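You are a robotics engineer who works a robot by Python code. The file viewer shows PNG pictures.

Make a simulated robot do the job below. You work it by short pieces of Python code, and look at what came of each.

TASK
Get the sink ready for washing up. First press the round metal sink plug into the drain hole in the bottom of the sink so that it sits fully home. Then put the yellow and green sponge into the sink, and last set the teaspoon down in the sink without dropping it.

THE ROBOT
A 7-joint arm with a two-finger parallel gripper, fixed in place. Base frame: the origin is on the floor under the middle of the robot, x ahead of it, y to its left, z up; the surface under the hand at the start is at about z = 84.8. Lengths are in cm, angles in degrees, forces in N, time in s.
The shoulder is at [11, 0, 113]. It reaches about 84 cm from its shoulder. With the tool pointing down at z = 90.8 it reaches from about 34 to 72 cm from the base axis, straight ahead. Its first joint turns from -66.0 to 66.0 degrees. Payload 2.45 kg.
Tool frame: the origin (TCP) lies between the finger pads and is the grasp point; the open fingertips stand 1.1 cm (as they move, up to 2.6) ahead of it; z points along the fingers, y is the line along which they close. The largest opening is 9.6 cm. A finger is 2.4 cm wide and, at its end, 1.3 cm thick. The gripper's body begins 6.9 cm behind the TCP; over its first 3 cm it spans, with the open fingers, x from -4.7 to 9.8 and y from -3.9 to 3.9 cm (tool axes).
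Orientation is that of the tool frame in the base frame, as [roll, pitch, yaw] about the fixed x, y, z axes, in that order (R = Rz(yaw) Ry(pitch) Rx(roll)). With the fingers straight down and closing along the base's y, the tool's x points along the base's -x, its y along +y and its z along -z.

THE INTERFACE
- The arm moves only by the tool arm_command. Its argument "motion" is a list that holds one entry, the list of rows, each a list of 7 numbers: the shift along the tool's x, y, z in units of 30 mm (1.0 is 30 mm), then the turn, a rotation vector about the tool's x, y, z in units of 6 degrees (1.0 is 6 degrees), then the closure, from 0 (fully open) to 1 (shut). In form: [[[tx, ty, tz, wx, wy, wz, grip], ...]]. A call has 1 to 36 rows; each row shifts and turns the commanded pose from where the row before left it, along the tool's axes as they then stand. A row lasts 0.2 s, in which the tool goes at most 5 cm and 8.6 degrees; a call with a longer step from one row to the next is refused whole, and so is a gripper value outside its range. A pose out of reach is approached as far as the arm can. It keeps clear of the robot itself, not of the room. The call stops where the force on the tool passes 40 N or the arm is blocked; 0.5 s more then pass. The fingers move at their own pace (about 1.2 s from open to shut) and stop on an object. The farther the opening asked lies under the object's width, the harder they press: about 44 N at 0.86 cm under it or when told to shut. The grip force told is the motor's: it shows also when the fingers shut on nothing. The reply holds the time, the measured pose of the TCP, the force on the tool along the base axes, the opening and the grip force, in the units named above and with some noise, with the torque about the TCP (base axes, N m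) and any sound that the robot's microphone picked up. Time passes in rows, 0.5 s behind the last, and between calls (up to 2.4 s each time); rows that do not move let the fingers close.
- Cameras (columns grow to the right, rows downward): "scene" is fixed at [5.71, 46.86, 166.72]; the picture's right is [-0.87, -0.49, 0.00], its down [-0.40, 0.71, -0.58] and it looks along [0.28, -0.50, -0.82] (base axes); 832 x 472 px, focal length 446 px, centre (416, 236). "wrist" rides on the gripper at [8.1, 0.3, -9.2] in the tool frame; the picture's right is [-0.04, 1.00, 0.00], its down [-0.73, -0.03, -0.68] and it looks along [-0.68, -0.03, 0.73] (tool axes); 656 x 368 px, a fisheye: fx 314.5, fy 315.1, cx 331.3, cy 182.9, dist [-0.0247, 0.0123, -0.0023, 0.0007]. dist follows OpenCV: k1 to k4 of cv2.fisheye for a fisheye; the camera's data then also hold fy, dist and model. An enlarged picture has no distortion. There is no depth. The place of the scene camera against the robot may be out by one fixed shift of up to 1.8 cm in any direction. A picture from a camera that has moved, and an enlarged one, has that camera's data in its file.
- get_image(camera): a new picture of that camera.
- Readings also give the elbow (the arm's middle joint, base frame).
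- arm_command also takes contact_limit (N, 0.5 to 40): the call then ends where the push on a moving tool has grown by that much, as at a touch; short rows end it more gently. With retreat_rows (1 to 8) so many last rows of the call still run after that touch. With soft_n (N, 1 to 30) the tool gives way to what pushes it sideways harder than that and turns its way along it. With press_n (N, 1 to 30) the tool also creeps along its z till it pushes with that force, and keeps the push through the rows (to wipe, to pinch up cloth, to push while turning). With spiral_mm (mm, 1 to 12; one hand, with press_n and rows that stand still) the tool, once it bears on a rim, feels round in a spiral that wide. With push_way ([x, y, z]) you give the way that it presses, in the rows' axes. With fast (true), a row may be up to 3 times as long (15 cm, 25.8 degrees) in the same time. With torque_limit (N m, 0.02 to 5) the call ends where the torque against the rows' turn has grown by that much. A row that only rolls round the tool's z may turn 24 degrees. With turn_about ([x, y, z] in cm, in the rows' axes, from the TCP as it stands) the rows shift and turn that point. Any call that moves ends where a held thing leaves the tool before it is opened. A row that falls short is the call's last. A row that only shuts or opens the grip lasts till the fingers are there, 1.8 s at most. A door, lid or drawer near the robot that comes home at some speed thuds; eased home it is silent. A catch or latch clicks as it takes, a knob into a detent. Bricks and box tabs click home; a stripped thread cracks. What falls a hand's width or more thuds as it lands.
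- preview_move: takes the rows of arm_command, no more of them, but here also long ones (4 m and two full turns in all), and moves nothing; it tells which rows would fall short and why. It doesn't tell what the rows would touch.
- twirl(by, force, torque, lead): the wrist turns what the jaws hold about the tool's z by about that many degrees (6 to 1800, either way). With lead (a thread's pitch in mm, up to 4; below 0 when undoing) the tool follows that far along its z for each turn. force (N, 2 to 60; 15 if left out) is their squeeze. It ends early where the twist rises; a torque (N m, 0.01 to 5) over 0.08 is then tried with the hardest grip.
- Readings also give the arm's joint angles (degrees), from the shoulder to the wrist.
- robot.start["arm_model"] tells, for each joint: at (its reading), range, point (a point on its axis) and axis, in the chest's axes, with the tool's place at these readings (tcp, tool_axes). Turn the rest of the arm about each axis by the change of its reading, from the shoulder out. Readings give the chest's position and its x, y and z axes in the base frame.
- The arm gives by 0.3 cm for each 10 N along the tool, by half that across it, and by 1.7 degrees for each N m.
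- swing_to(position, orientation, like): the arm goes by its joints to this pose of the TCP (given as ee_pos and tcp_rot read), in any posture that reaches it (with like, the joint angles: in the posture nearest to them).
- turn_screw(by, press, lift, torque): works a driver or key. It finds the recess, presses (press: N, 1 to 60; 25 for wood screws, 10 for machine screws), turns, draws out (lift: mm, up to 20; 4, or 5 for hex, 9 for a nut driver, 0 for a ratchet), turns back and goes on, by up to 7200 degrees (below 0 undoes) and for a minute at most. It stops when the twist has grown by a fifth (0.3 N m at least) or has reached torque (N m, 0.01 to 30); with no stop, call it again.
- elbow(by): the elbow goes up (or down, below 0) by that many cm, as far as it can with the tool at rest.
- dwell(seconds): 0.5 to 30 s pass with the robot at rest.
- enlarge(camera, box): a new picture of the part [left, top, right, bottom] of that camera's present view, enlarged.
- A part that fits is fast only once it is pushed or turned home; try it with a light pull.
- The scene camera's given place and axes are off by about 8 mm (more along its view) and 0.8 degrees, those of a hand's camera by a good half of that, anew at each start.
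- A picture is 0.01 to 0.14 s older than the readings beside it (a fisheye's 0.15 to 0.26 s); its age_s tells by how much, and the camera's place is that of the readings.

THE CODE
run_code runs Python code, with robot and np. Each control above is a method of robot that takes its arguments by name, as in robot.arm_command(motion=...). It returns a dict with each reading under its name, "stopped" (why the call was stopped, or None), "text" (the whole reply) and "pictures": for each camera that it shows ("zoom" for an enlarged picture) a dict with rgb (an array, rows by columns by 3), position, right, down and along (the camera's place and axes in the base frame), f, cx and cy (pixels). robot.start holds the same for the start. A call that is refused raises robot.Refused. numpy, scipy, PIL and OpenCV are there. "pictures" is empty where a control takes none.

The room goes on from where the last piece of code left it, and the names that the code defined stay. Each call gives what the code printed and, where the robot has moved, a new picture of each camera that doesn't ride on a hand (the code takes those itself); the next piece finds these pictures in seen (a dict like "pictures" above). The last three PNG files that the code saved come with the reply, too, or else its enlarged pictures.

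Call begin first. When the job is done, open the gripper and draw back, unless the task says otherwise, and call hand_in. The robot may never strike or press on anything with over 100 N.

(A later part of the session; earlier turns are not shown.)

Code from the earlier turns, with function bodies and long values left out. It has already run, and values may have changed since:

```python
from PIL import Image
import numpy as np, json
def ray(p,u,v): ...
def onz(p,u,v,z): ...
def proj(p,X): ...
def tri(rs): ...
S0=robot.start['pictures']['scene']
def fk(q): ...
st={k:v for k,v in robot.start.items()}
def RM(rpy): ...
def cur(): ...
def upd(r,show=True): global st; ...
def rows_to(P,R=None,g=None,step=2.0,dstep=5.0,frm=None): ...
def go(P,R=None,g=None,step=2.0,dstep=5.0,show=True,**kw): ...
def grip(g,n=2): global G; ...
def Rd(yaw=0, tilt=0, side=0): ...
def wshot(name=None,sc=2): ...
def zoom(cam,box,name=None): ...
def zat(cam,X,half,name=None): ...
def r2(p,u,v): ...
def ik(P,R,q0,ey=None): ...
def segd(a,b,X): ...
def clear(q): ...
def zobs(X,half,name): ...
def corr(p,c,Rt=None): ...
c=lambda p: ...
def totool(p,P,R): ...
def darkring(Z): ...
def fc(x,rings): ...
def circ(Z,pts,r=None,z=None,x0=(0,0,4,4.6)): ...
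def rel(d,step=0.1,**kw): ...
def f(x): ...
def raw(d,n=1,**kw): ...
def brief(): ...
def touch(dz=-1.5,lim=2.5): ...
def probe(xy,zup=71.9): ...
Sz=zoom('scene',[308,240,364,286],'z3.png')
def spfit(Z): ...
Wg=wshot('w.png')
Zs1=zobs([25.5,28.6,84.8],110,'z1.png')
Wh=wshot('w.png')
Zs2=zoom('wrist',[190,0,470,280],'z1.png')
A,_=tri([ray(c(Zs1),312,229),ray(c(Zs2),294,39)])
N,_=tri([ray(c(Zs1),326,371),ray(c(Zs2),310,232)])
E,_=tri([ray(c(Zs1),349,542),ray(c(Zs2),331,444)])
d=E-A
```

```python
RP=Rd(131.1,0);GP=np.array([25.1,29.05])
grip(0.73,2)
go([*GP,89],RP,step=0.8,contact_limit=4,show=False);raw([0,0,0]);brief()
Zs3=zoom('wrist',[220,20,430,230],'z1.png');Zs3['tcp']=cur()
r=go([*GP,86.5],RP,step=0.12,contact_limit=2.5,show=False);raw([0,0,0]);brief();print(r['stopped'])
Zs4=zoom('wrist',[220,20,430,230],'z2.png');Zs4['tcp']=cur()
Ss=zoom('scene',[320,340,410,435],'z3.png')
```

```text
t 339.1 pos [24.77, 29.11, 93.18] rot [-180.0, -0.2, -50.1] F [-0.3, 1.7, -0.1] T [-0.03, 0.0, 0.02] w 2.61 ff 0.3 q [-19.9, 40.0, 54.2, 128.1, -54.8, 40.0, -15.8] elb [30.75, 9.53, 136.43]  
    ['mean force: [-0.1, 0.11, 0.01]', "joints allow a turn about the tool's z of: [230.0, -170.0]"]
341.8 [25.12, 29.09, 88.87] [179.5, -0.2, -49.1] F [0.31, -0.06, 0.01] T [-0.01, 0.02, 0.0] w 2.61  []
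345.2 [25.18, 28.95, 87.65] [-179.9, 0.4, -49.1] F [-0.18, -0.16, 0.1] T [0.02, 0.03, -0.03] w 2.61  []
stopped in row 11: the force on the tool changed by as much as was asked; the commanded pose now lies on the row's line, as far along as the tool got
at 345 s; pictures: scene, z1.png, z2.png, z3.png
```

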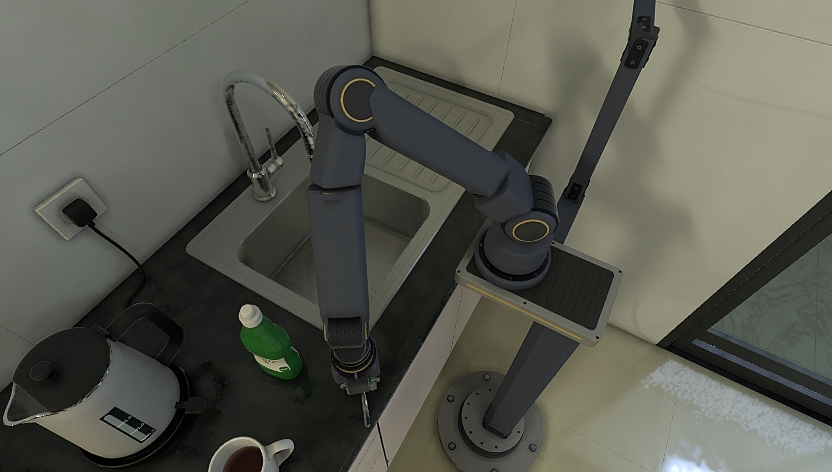

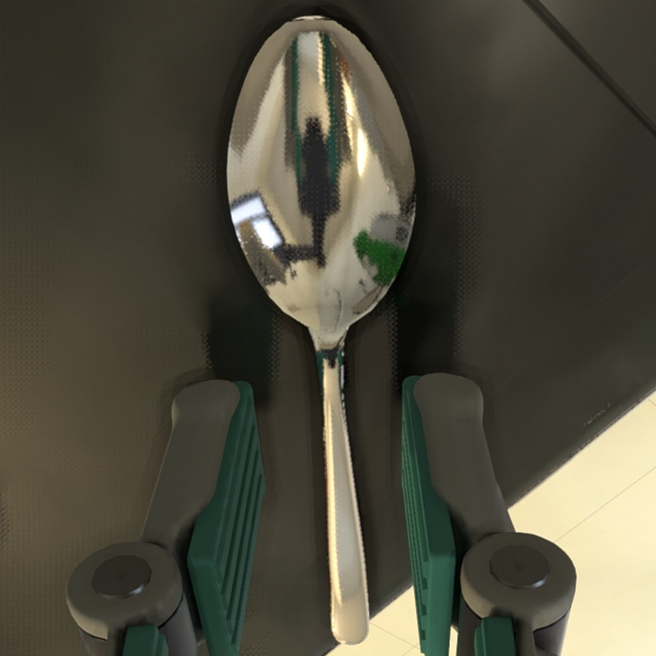

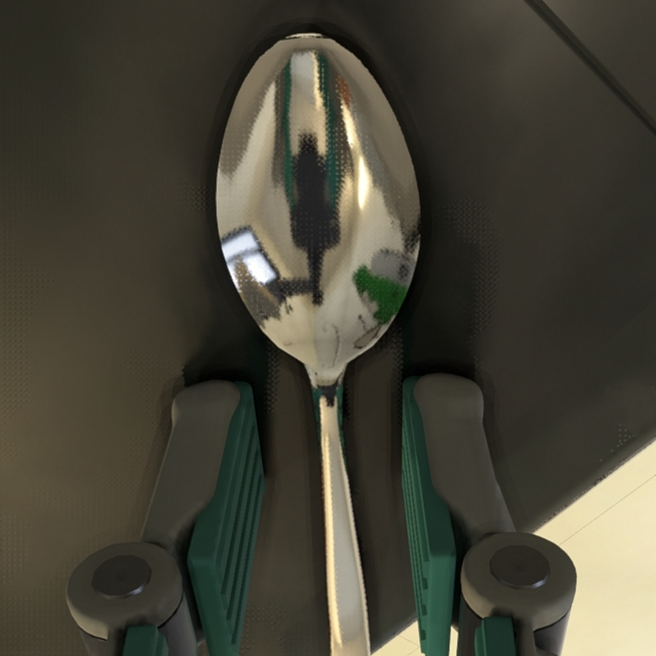

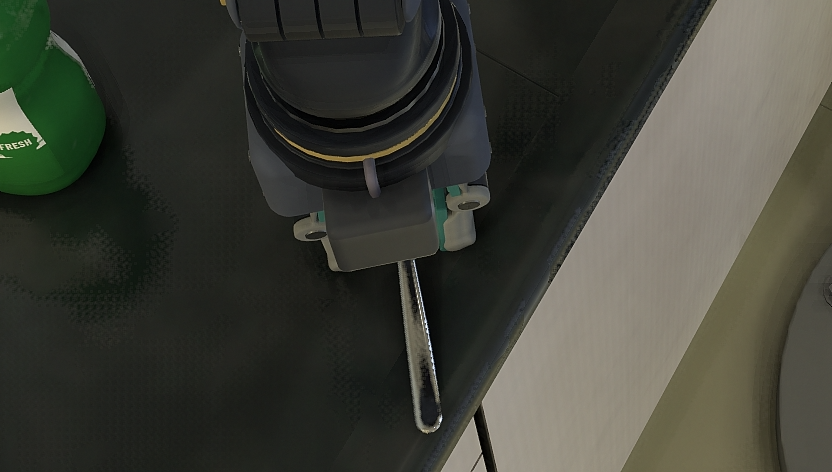

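```python
raw([0,0,0.1])
upd(robot.arm_command(motion=[[[0,0,0,0,0,0,float(g)] for g in (0.8,0.86,0.92,1,1,1)]]));G=1.0
ZSP=st['ee_pos'][2]
Zs5=zoom('wrist',[220,20,430,230],'z1.png');Zs5['tcp']=cur()
raw([0,0,3],n=6);brief()
Zs6=zoom('wrist',[220,20,430,230],'z2.png');Zs6['tcp']=cur()
Ss=zoom('scene',[320,340,410,435],'z3.png')
```

```text
t 347.9 pos [25.11, 29.07, 87.82] rot [-179.8, 0.3, -48.6] F [0.7, 0.2, 0.3] T [-0.01, -0.04, 0.01] w 0.63 ff 42.7 q [-26.9, 46.6, 43.7, 127.8, -66.4, 33.0, -8.7] elb [32.3, 12.8, 133.69]  
    ['mean force: [-0.07, 0.17, -0.05]', "joints allow a turn about the tool's z of: [240.0, -170.0]"]
349.7 [25.02, 29.04, 90.89] [-179.8, 0.3, -48.6] F [0.18, -0.3, 0.21] T [-0.01, -0.02, -0.01] w 0.63  []
at 350 s; pictures: scene, z1.png, z2.png, z3.png
```

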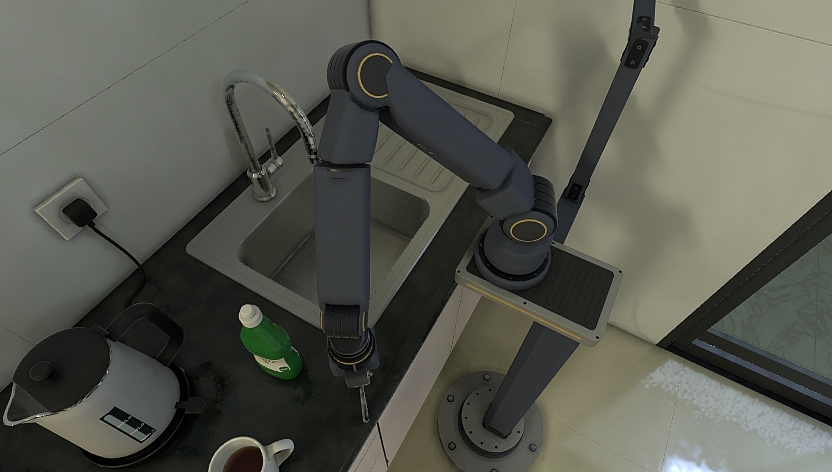

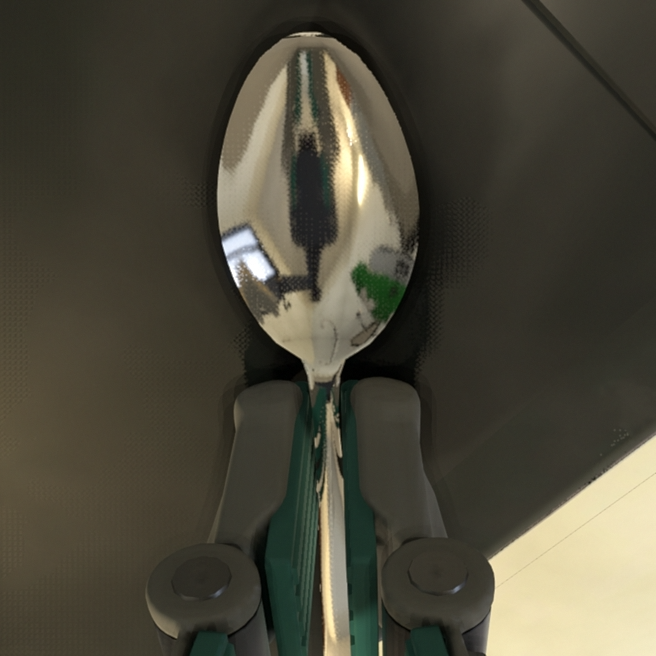

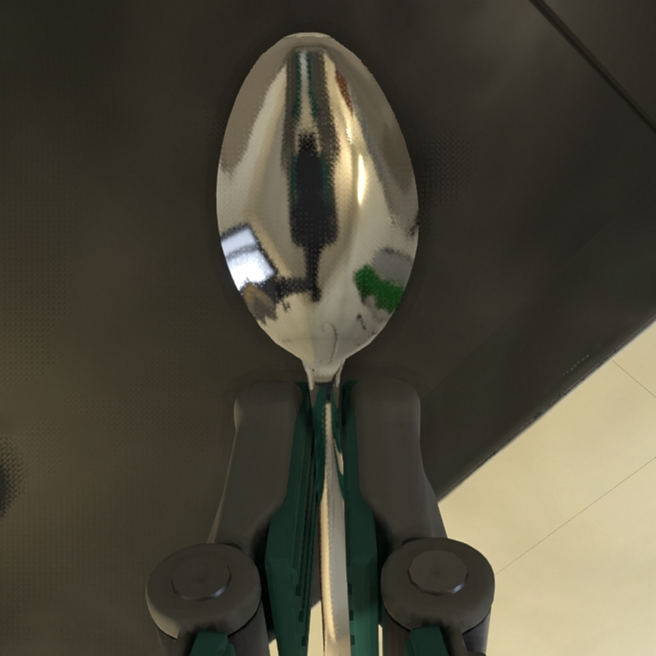

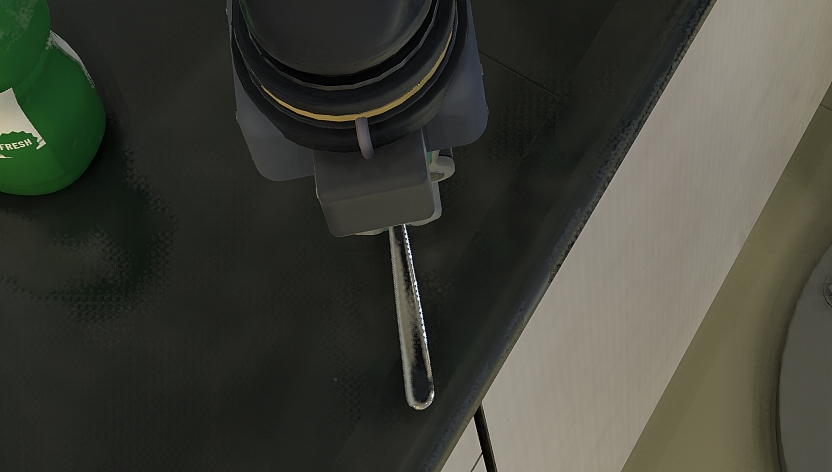

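```python
RQ=Rd(90,0)
go([29,21,94],Rd(128,0),step=1.2,show=False);brief()
go([37,9,94],Rd(105,0),step=1.3,dstep=4,show=False);brief();print(st['joint angles'],clear(st['joint angles']))
go([41.5,3,92],RQ,step=1.2,dstep=4,show=False);brief();print(st['joint angles'],st['elbow'],clear(st['joint angles']))
for z in (85,78,70.7):
    q,e=ik(np.array([41.5,3,z]),RQ,np.array(st['joint angles']),-12);print(q,round(e,3),clear(q))
wshot('w.png')
```

```text
351.6 [29.04, 20.91, 94.01] [179.9, -0.3, -52.1] F [-0.2, -0.9, 0.5] T [0.0, -0.03, 0.01] w 0.63  []
354.5 [36.93, 9.15, 93.76] [179.8, 0.2, -74.9] F [-0.1, -0.4, -0.6] T [0.01, 0.0, 0.0] w 0.63  []
[25.7, 30.7, 51.5, 137.7, -48.9, 31.8, -39.2] {'upper': np.float64(35.0), 'fore': np.float64(16.3), 'hand': np.float64(15.8)}
356.4 [41.48, 2.9, 92.04] [-179.9, 0.1, -90.0] F [0.3, 0.4, -0.3] T [-0.01, -0.02, 0.0] w 0.63  []
[31.7, 34.9, 43.2, 131.4, -49.3, 31.1, -39.2] [29.03, -8.8, 138.41] {'upper': np.float64(34.3), 'fore': np.float64(10.3), 'hand': np.float64(10.0)}
[ 30.98  51.12  41.94 130.06 -78.29  32.1  -15.3 ] 0.0 {'upper': np.float64(28.7), 'fore': np.float64(10.0), 'hand': np.float64(10.0)}
[ 26.71  63.43  34.94 125.49 -96.84  31.05  -1.39] 0.0 {'upper': np.float64(23.3), 'fore': np.float64(10.3), 'hand': np.float64(11.0)}
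[  24.6    76.4    30.46  117.62 -110.07   31.64    6.51] 0.0 {'upper': np.float64(19.5), 'fore': np.float64(11.3), 'hand': np.float64(15.6)}
at 356 s; pictures: scene, w.png
```

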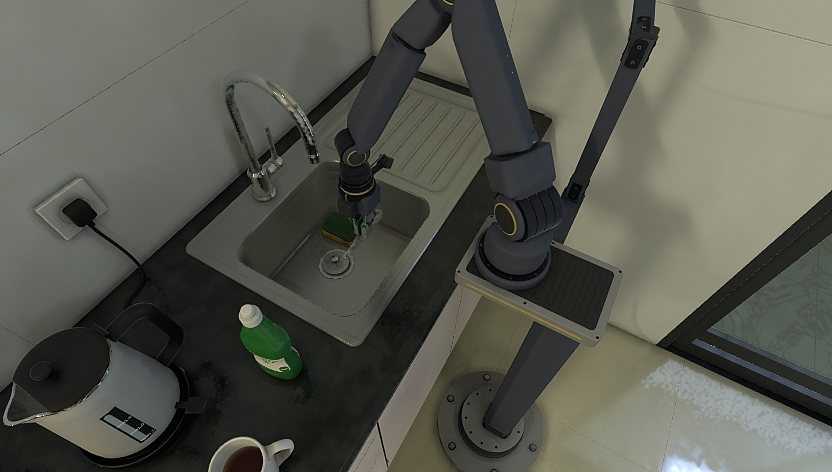

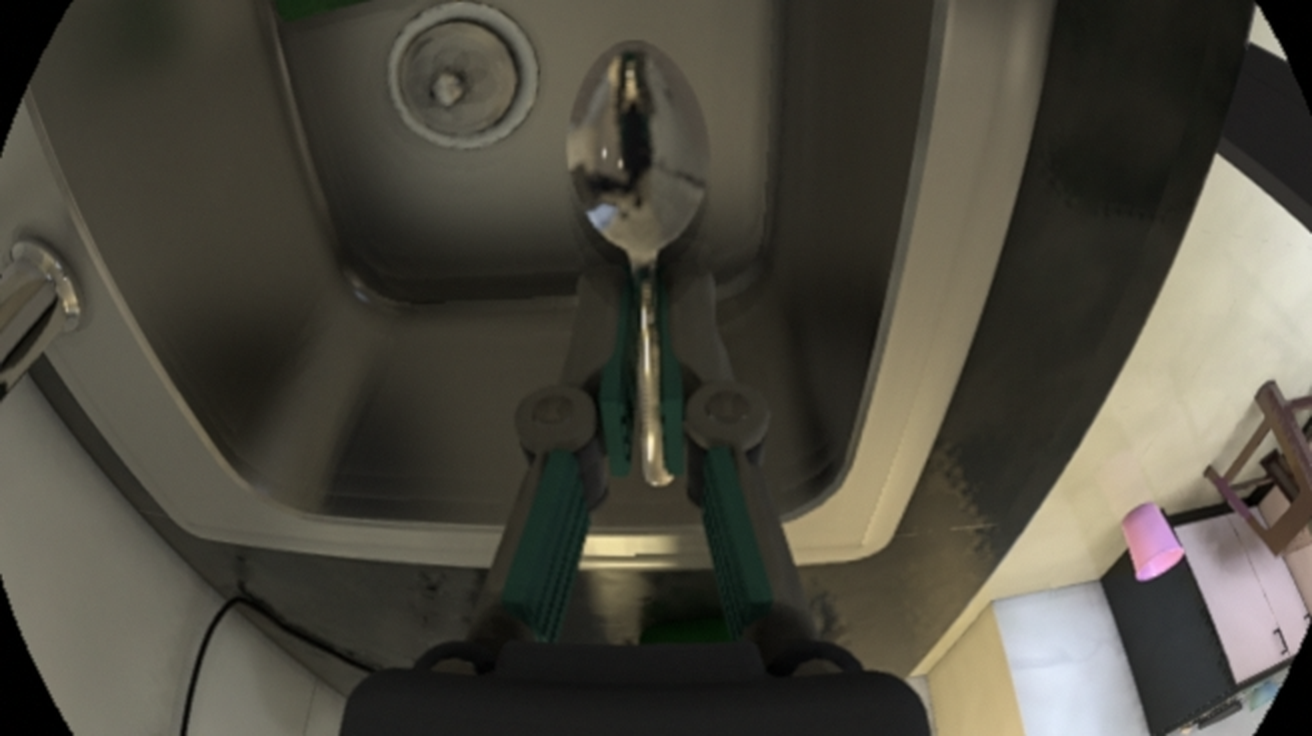

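```python
ok=True
for P in ([42,2.5,85],[42.5,2.5,78],[42.8,2.5,72]):
    r=go(P,RQ,step=1.0,contact_limit=5,show=False);brief();print(st['joint angles'],clear(st['joint angles']))
    if r['stopped'] or clear(st['joint angles'])['fore']<7.5:ok=False;break
if ok:
    r=rel([0,0,-1.8],step=0.1,contact_limit=2,show=False);print(r['stopped']);raw([0,0,0]);brief()
wshot('w.png')
Ss=zoom('scene',[305,215,415,315],'z3.png')
```

```text
359.5 [42.0, 2.5, 85.05] [-179.9, 0.1, -90.0] F [-0.6, 0.0, -0.5] T [-0.01, -0.02, 0.0] w 0.63  []
[20.1, 45.2, 28.1, 129.2, -65.7, 21.4, -25.3] {'upper': np.float64(28.0), 'fore': np.float64(9.6), 'hand': np.float64(9.6)}
362.7 [42.59, 2.5, 78.01] [-179.9, 0.1, -90.0] F [0.4, 0.5, -0.2] T [-0.03, 0.01, 0.0] w 0.63  []
[6.7, 55.8, 12.0, 123.4, -82.5, 10.0, -7.5] {'upper': np.float64(20.1), 'fore': np.float64(9.2), 'hand': np.float64(10.1)}
365.6 [42.79, 2.48, 72.02] [-179.9, 0.1, -90.0] F [0.2, -0.4, 0.7] T [0.0, 0.0, 0.0] w 0.63  []
[10.0, 67.8, 15.0, 117.0, -106.7, 14.4, 13.0] {'upper': np.float64(15.7), 'fore': np.float64(8.8), 'hand': np.float64(13.9)}
stopped in row 15: the force on the tool changed by as much as was asked; the commanded pose now lies on the row's line, as far along as the tool got
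369.7 [42.71, 2.55, 70.74] [-179.9, 0.0, -90.0] F [-0.11, -0.29, 0.27] T [0.01, 0.01, -0.01] w 0.63  []
at 370 s; pictures: scene, w.png, z3.png
```

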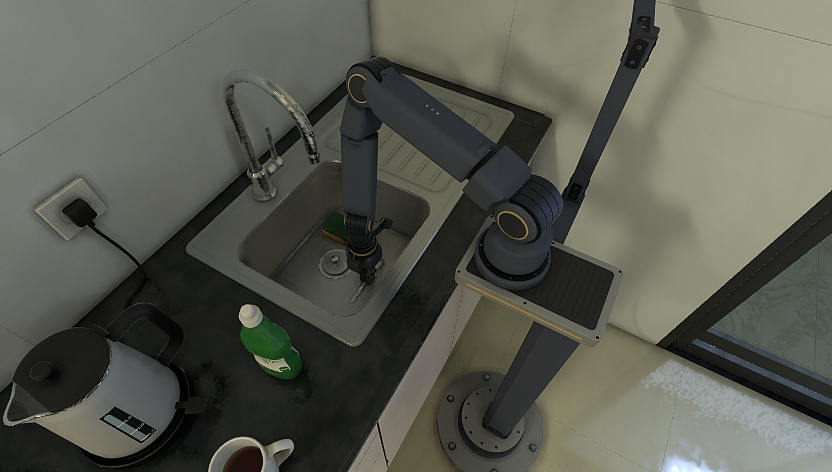

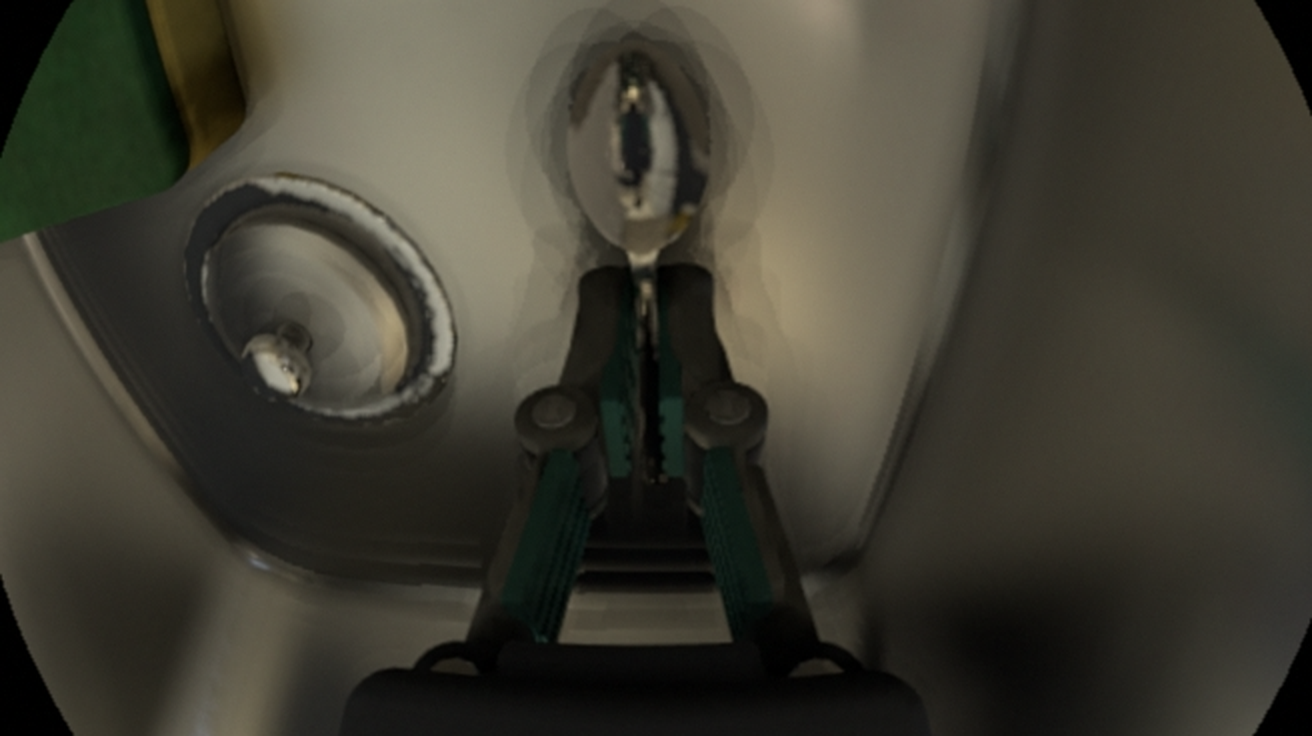

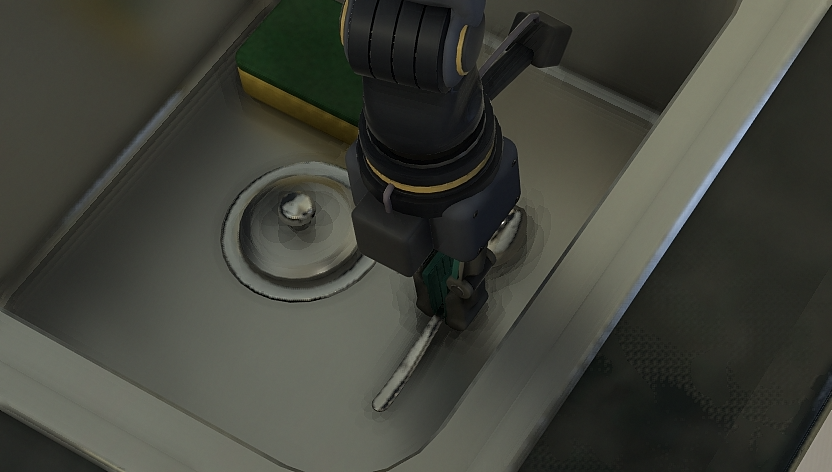

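```python
raw([0,0,-0.04]);brief()
upd(robot.arm_command(motion=[[[0,0,0,0,0,0,float(g)] for g in (0.93,0.88,0.82,0.76,0.7,0.7)]]));G=0.7
ok=True
for P in ([42.6,2.5,75],[42,2.5,83],[40.5,2,93]):
    r=go(P,RQ,step=0.9,contact_limit=6,show=False);brief();print(st['joint angles'],clear(st['joint angles']))
    if P[2]==75: wshot('w3.png')
    if r['stopped'] or clear(st['joint angles'])['fore']<7.5:ok=False;break
wshot('w.png')
```

```text
370.4 [42.71, 2.55, 70.73] [-179.9, 0.1, -90.0] F [-0.59, -0.37, 2.32] T [-0.03, 0.02, -0.01] w 0.63  []
t 373.0 pos [42.82, 2.5, 70.7] rot [179.7, -0.2, -90.2] F [0.2, 0.1, -0.1] T [-0.03, 0.01, 0.06] w 2.95 ff 0.1 q [9.6, 70.3, 14.6, 114.9, -106.8, 14.5, 12.9] elb [41.92, -4.45, 121.24]  
    ['mean force: [-0.19, 0.01, 0.49]', "joints allow a turn about the tool's z of: [190.0, -250.0]"]
375.1 [42.58, 2.46, 74.91] [-179.8, 0.1, -90.0] F [-0.2, -0.1, 0.6] T [-0.02, -0.02, -0.02] w 2.95  []
[8.2, 61.8, 13.3, 120.8, -100.3, 11.8, 8.6] {'upper': np.float64(17.6), 'fore': np.float64(9.1), 'hand': np.float64(11.9)}
378.7 [41.85, 2.54, 83.02] [-179.8, 0.1, -90.0] F [-0.7, 0.1, -0.2] T [-0.01, 0.02, 0.0] w 2.95  []
[16.1, 48.0, 23.1, 128.5, -71.8, 17.8, -19.1] {'upper': np.float64(25.8), 'fore': np.float64(9.7), 'hand': np.float64(9.7)}
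383.2 [40.67, 2.0, 93.17] [179.8, -0.2, -90.0] F [-0.1, -0.3, -0.9] T [0.01, 0.03, -0.03] w 2.95  []
[35.3, 32.5, 45.6, 133.2, -47.0, 31.9, -42.1] {'upper': np.float64(35.6), 'fore': np.float64(11.4), 'hand': np.float64(10.9)}
at 383 s; pictures: scene, w3.png, w.png
```

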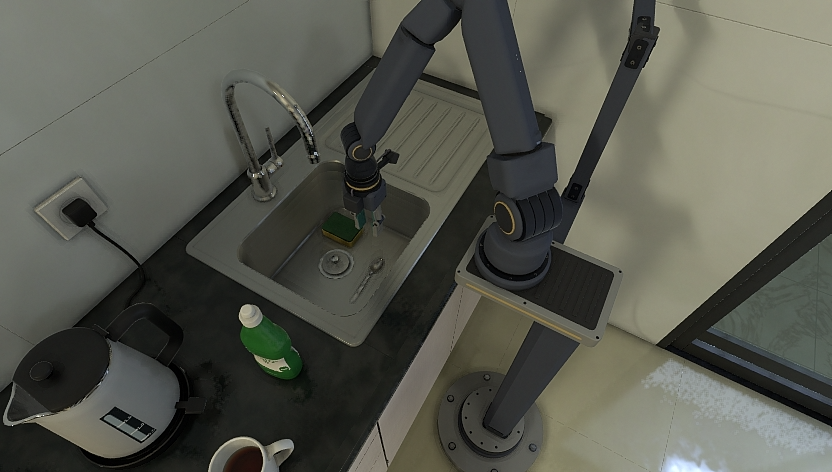

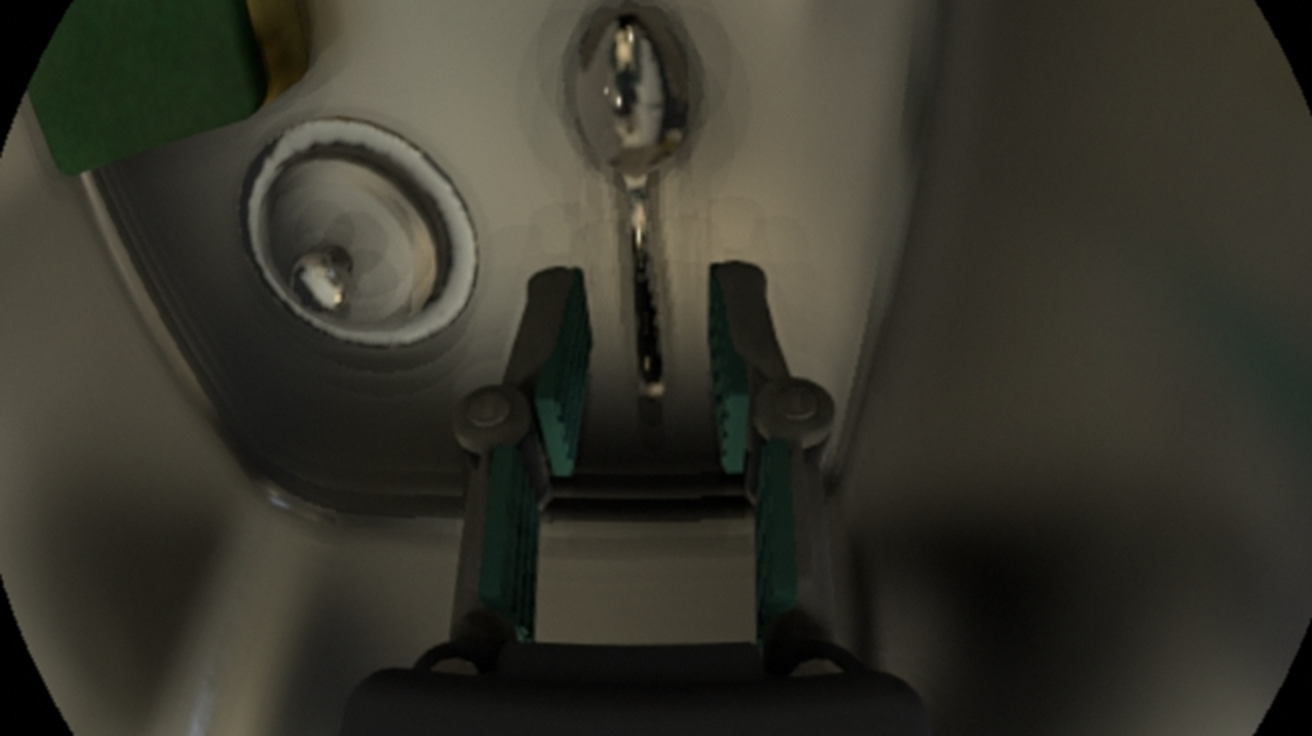

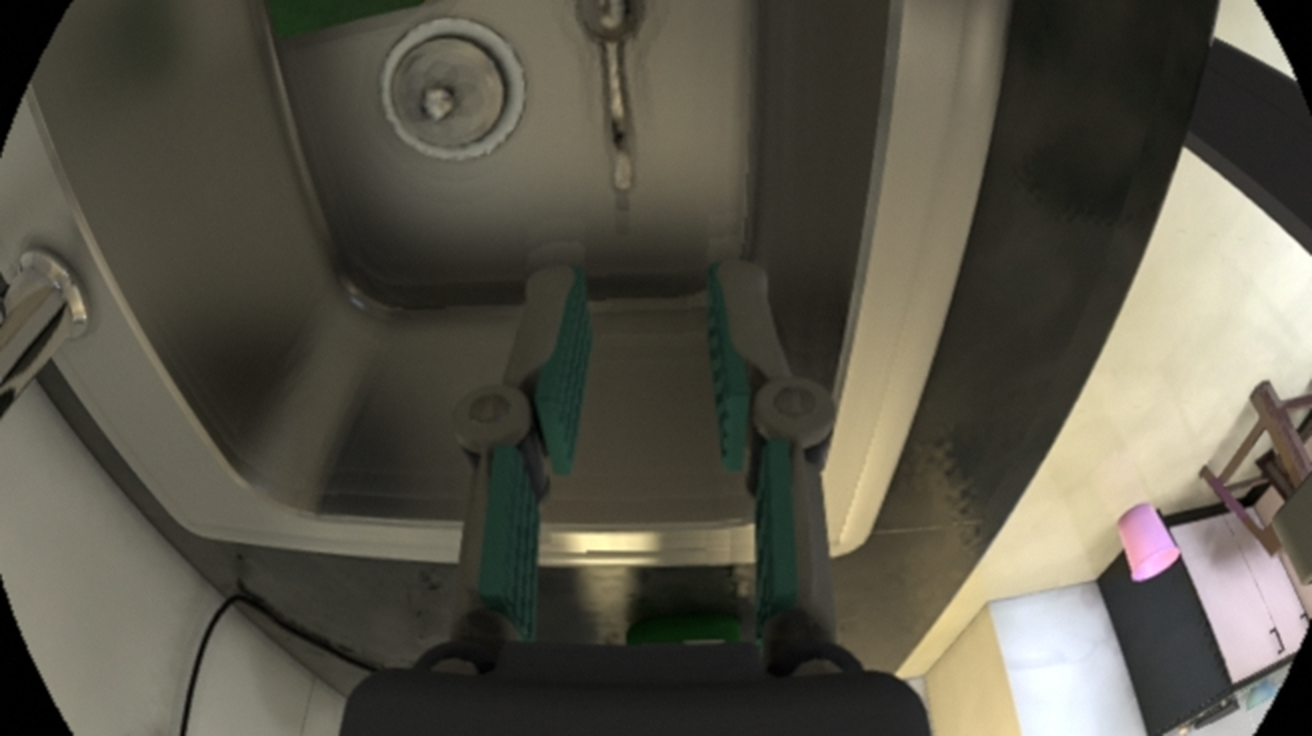

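```python
go([41,-10,102],Rd(60,0),step=1.5,show=False);print(clear(st['joint angles']))
G=0.0
go([44,-19,112],Rd(0,0),step=1.5);print(clear(st['joint angles']))
upd(robot.dwell(seconds=2))
zoom('scene',[280,195,420,320],'z1.png')
Sf=zoom('scene',[308,240,364,286],'z3.png')
print('plug picture change',np.abs(Sf['rgb'].astype(float)-Sz['rgb']).mean())
now=robot.get_image(camera='scene')['pictures']['scene']['rgb']
Image.fromarray(np.vstack([S0['rgb'],now])).save('cmp.png')
```

```text
{'upper': np.float64(40.0), 'fore': np.float64(19.8), 'hand': np.float64(16.9)}
t 388.5 pos [43.94, -18.69, 112.09] rot [-179.9, -0.2, 179.7] F [-0.3, -0.5, 0.5] T [0.0, -0.01, -0.02] w 9.59 ff 0.1 q [50.8, 13.8, 25.3, 102.2, -6.6, 65.5, -23.1] elb [18.32, -7.35, 143.62]  
    ["joints allow a turn about the tool's z of: [200.0, -150.0]"]
{'upper': np.float64(40.1), 'fore': np.float64(29.1), 'hand': np.float64(23.0)}
t 390.5 pos [43.95, -18.69, 112.07] rot [-179.8, -0.3, 179.9] F [0.9, -0.1, 0.4] T [0.01, -0.01, -0.03] w 9.59 ff 0.0 q [50.8, 13.8, 25.3, 102.3, -6.7, 65.4, -23.3] elb [18.32, -7.35, 143.62]  
    ['mean force: [-0.16, -0.22, 0.07]']
plug picture change 11.914042128422425
at 391 s; pictures: scene, z1.png, z3.png, cmp.png
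```

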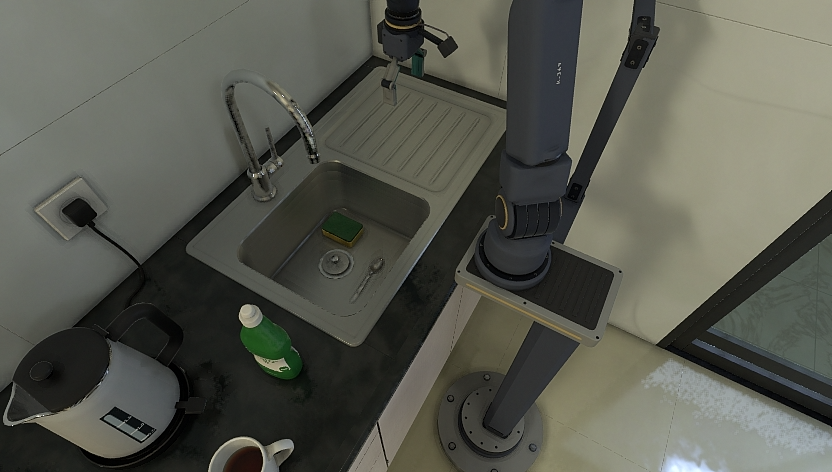

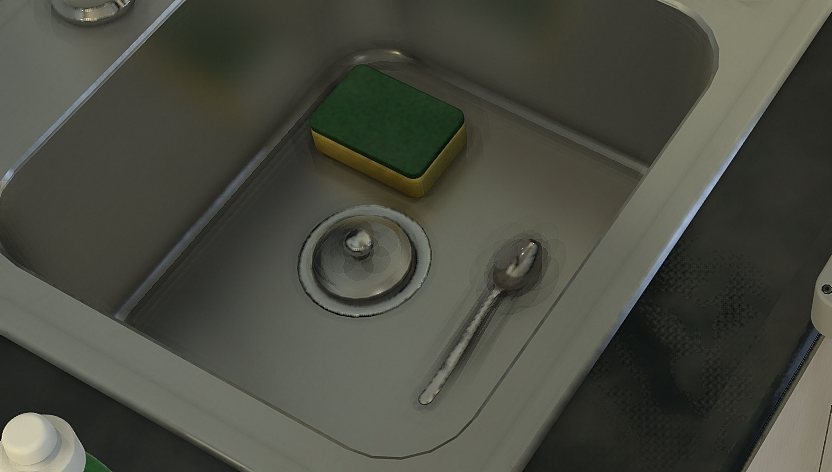

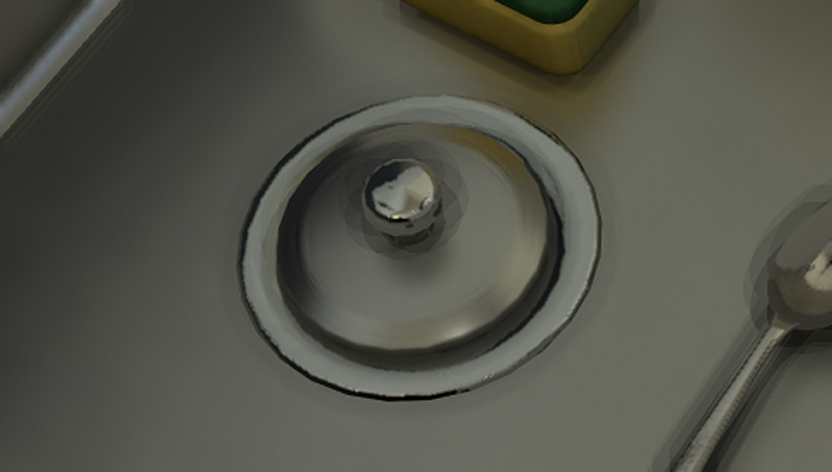

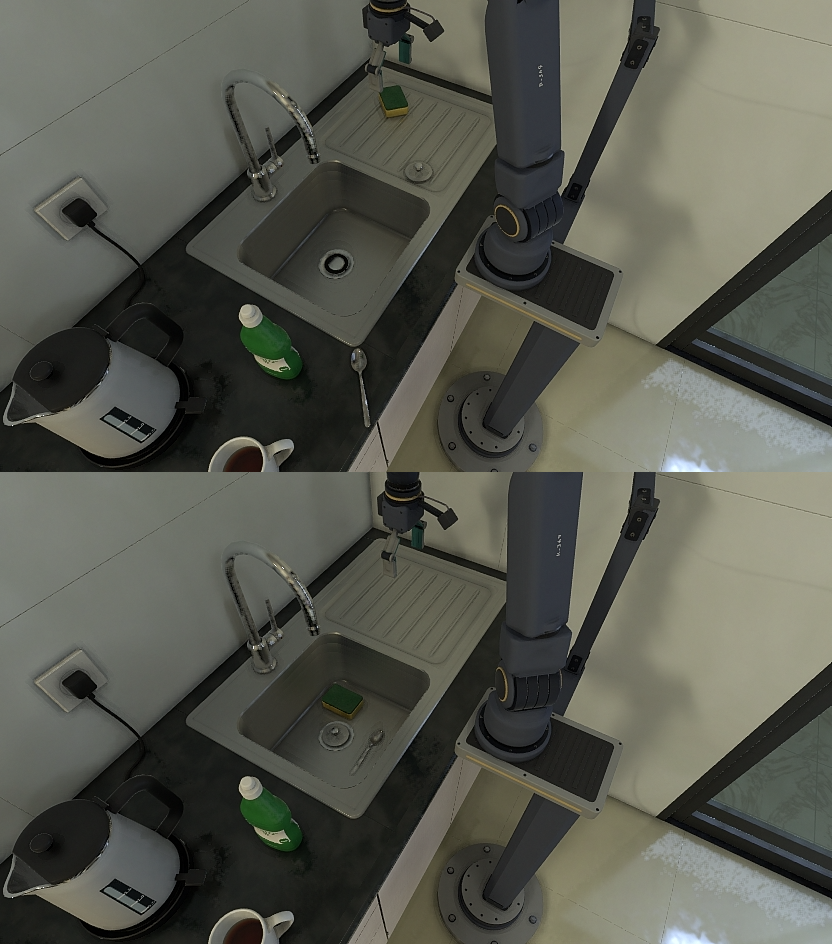

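Request:
hand_in()

```text
Handed in.
```

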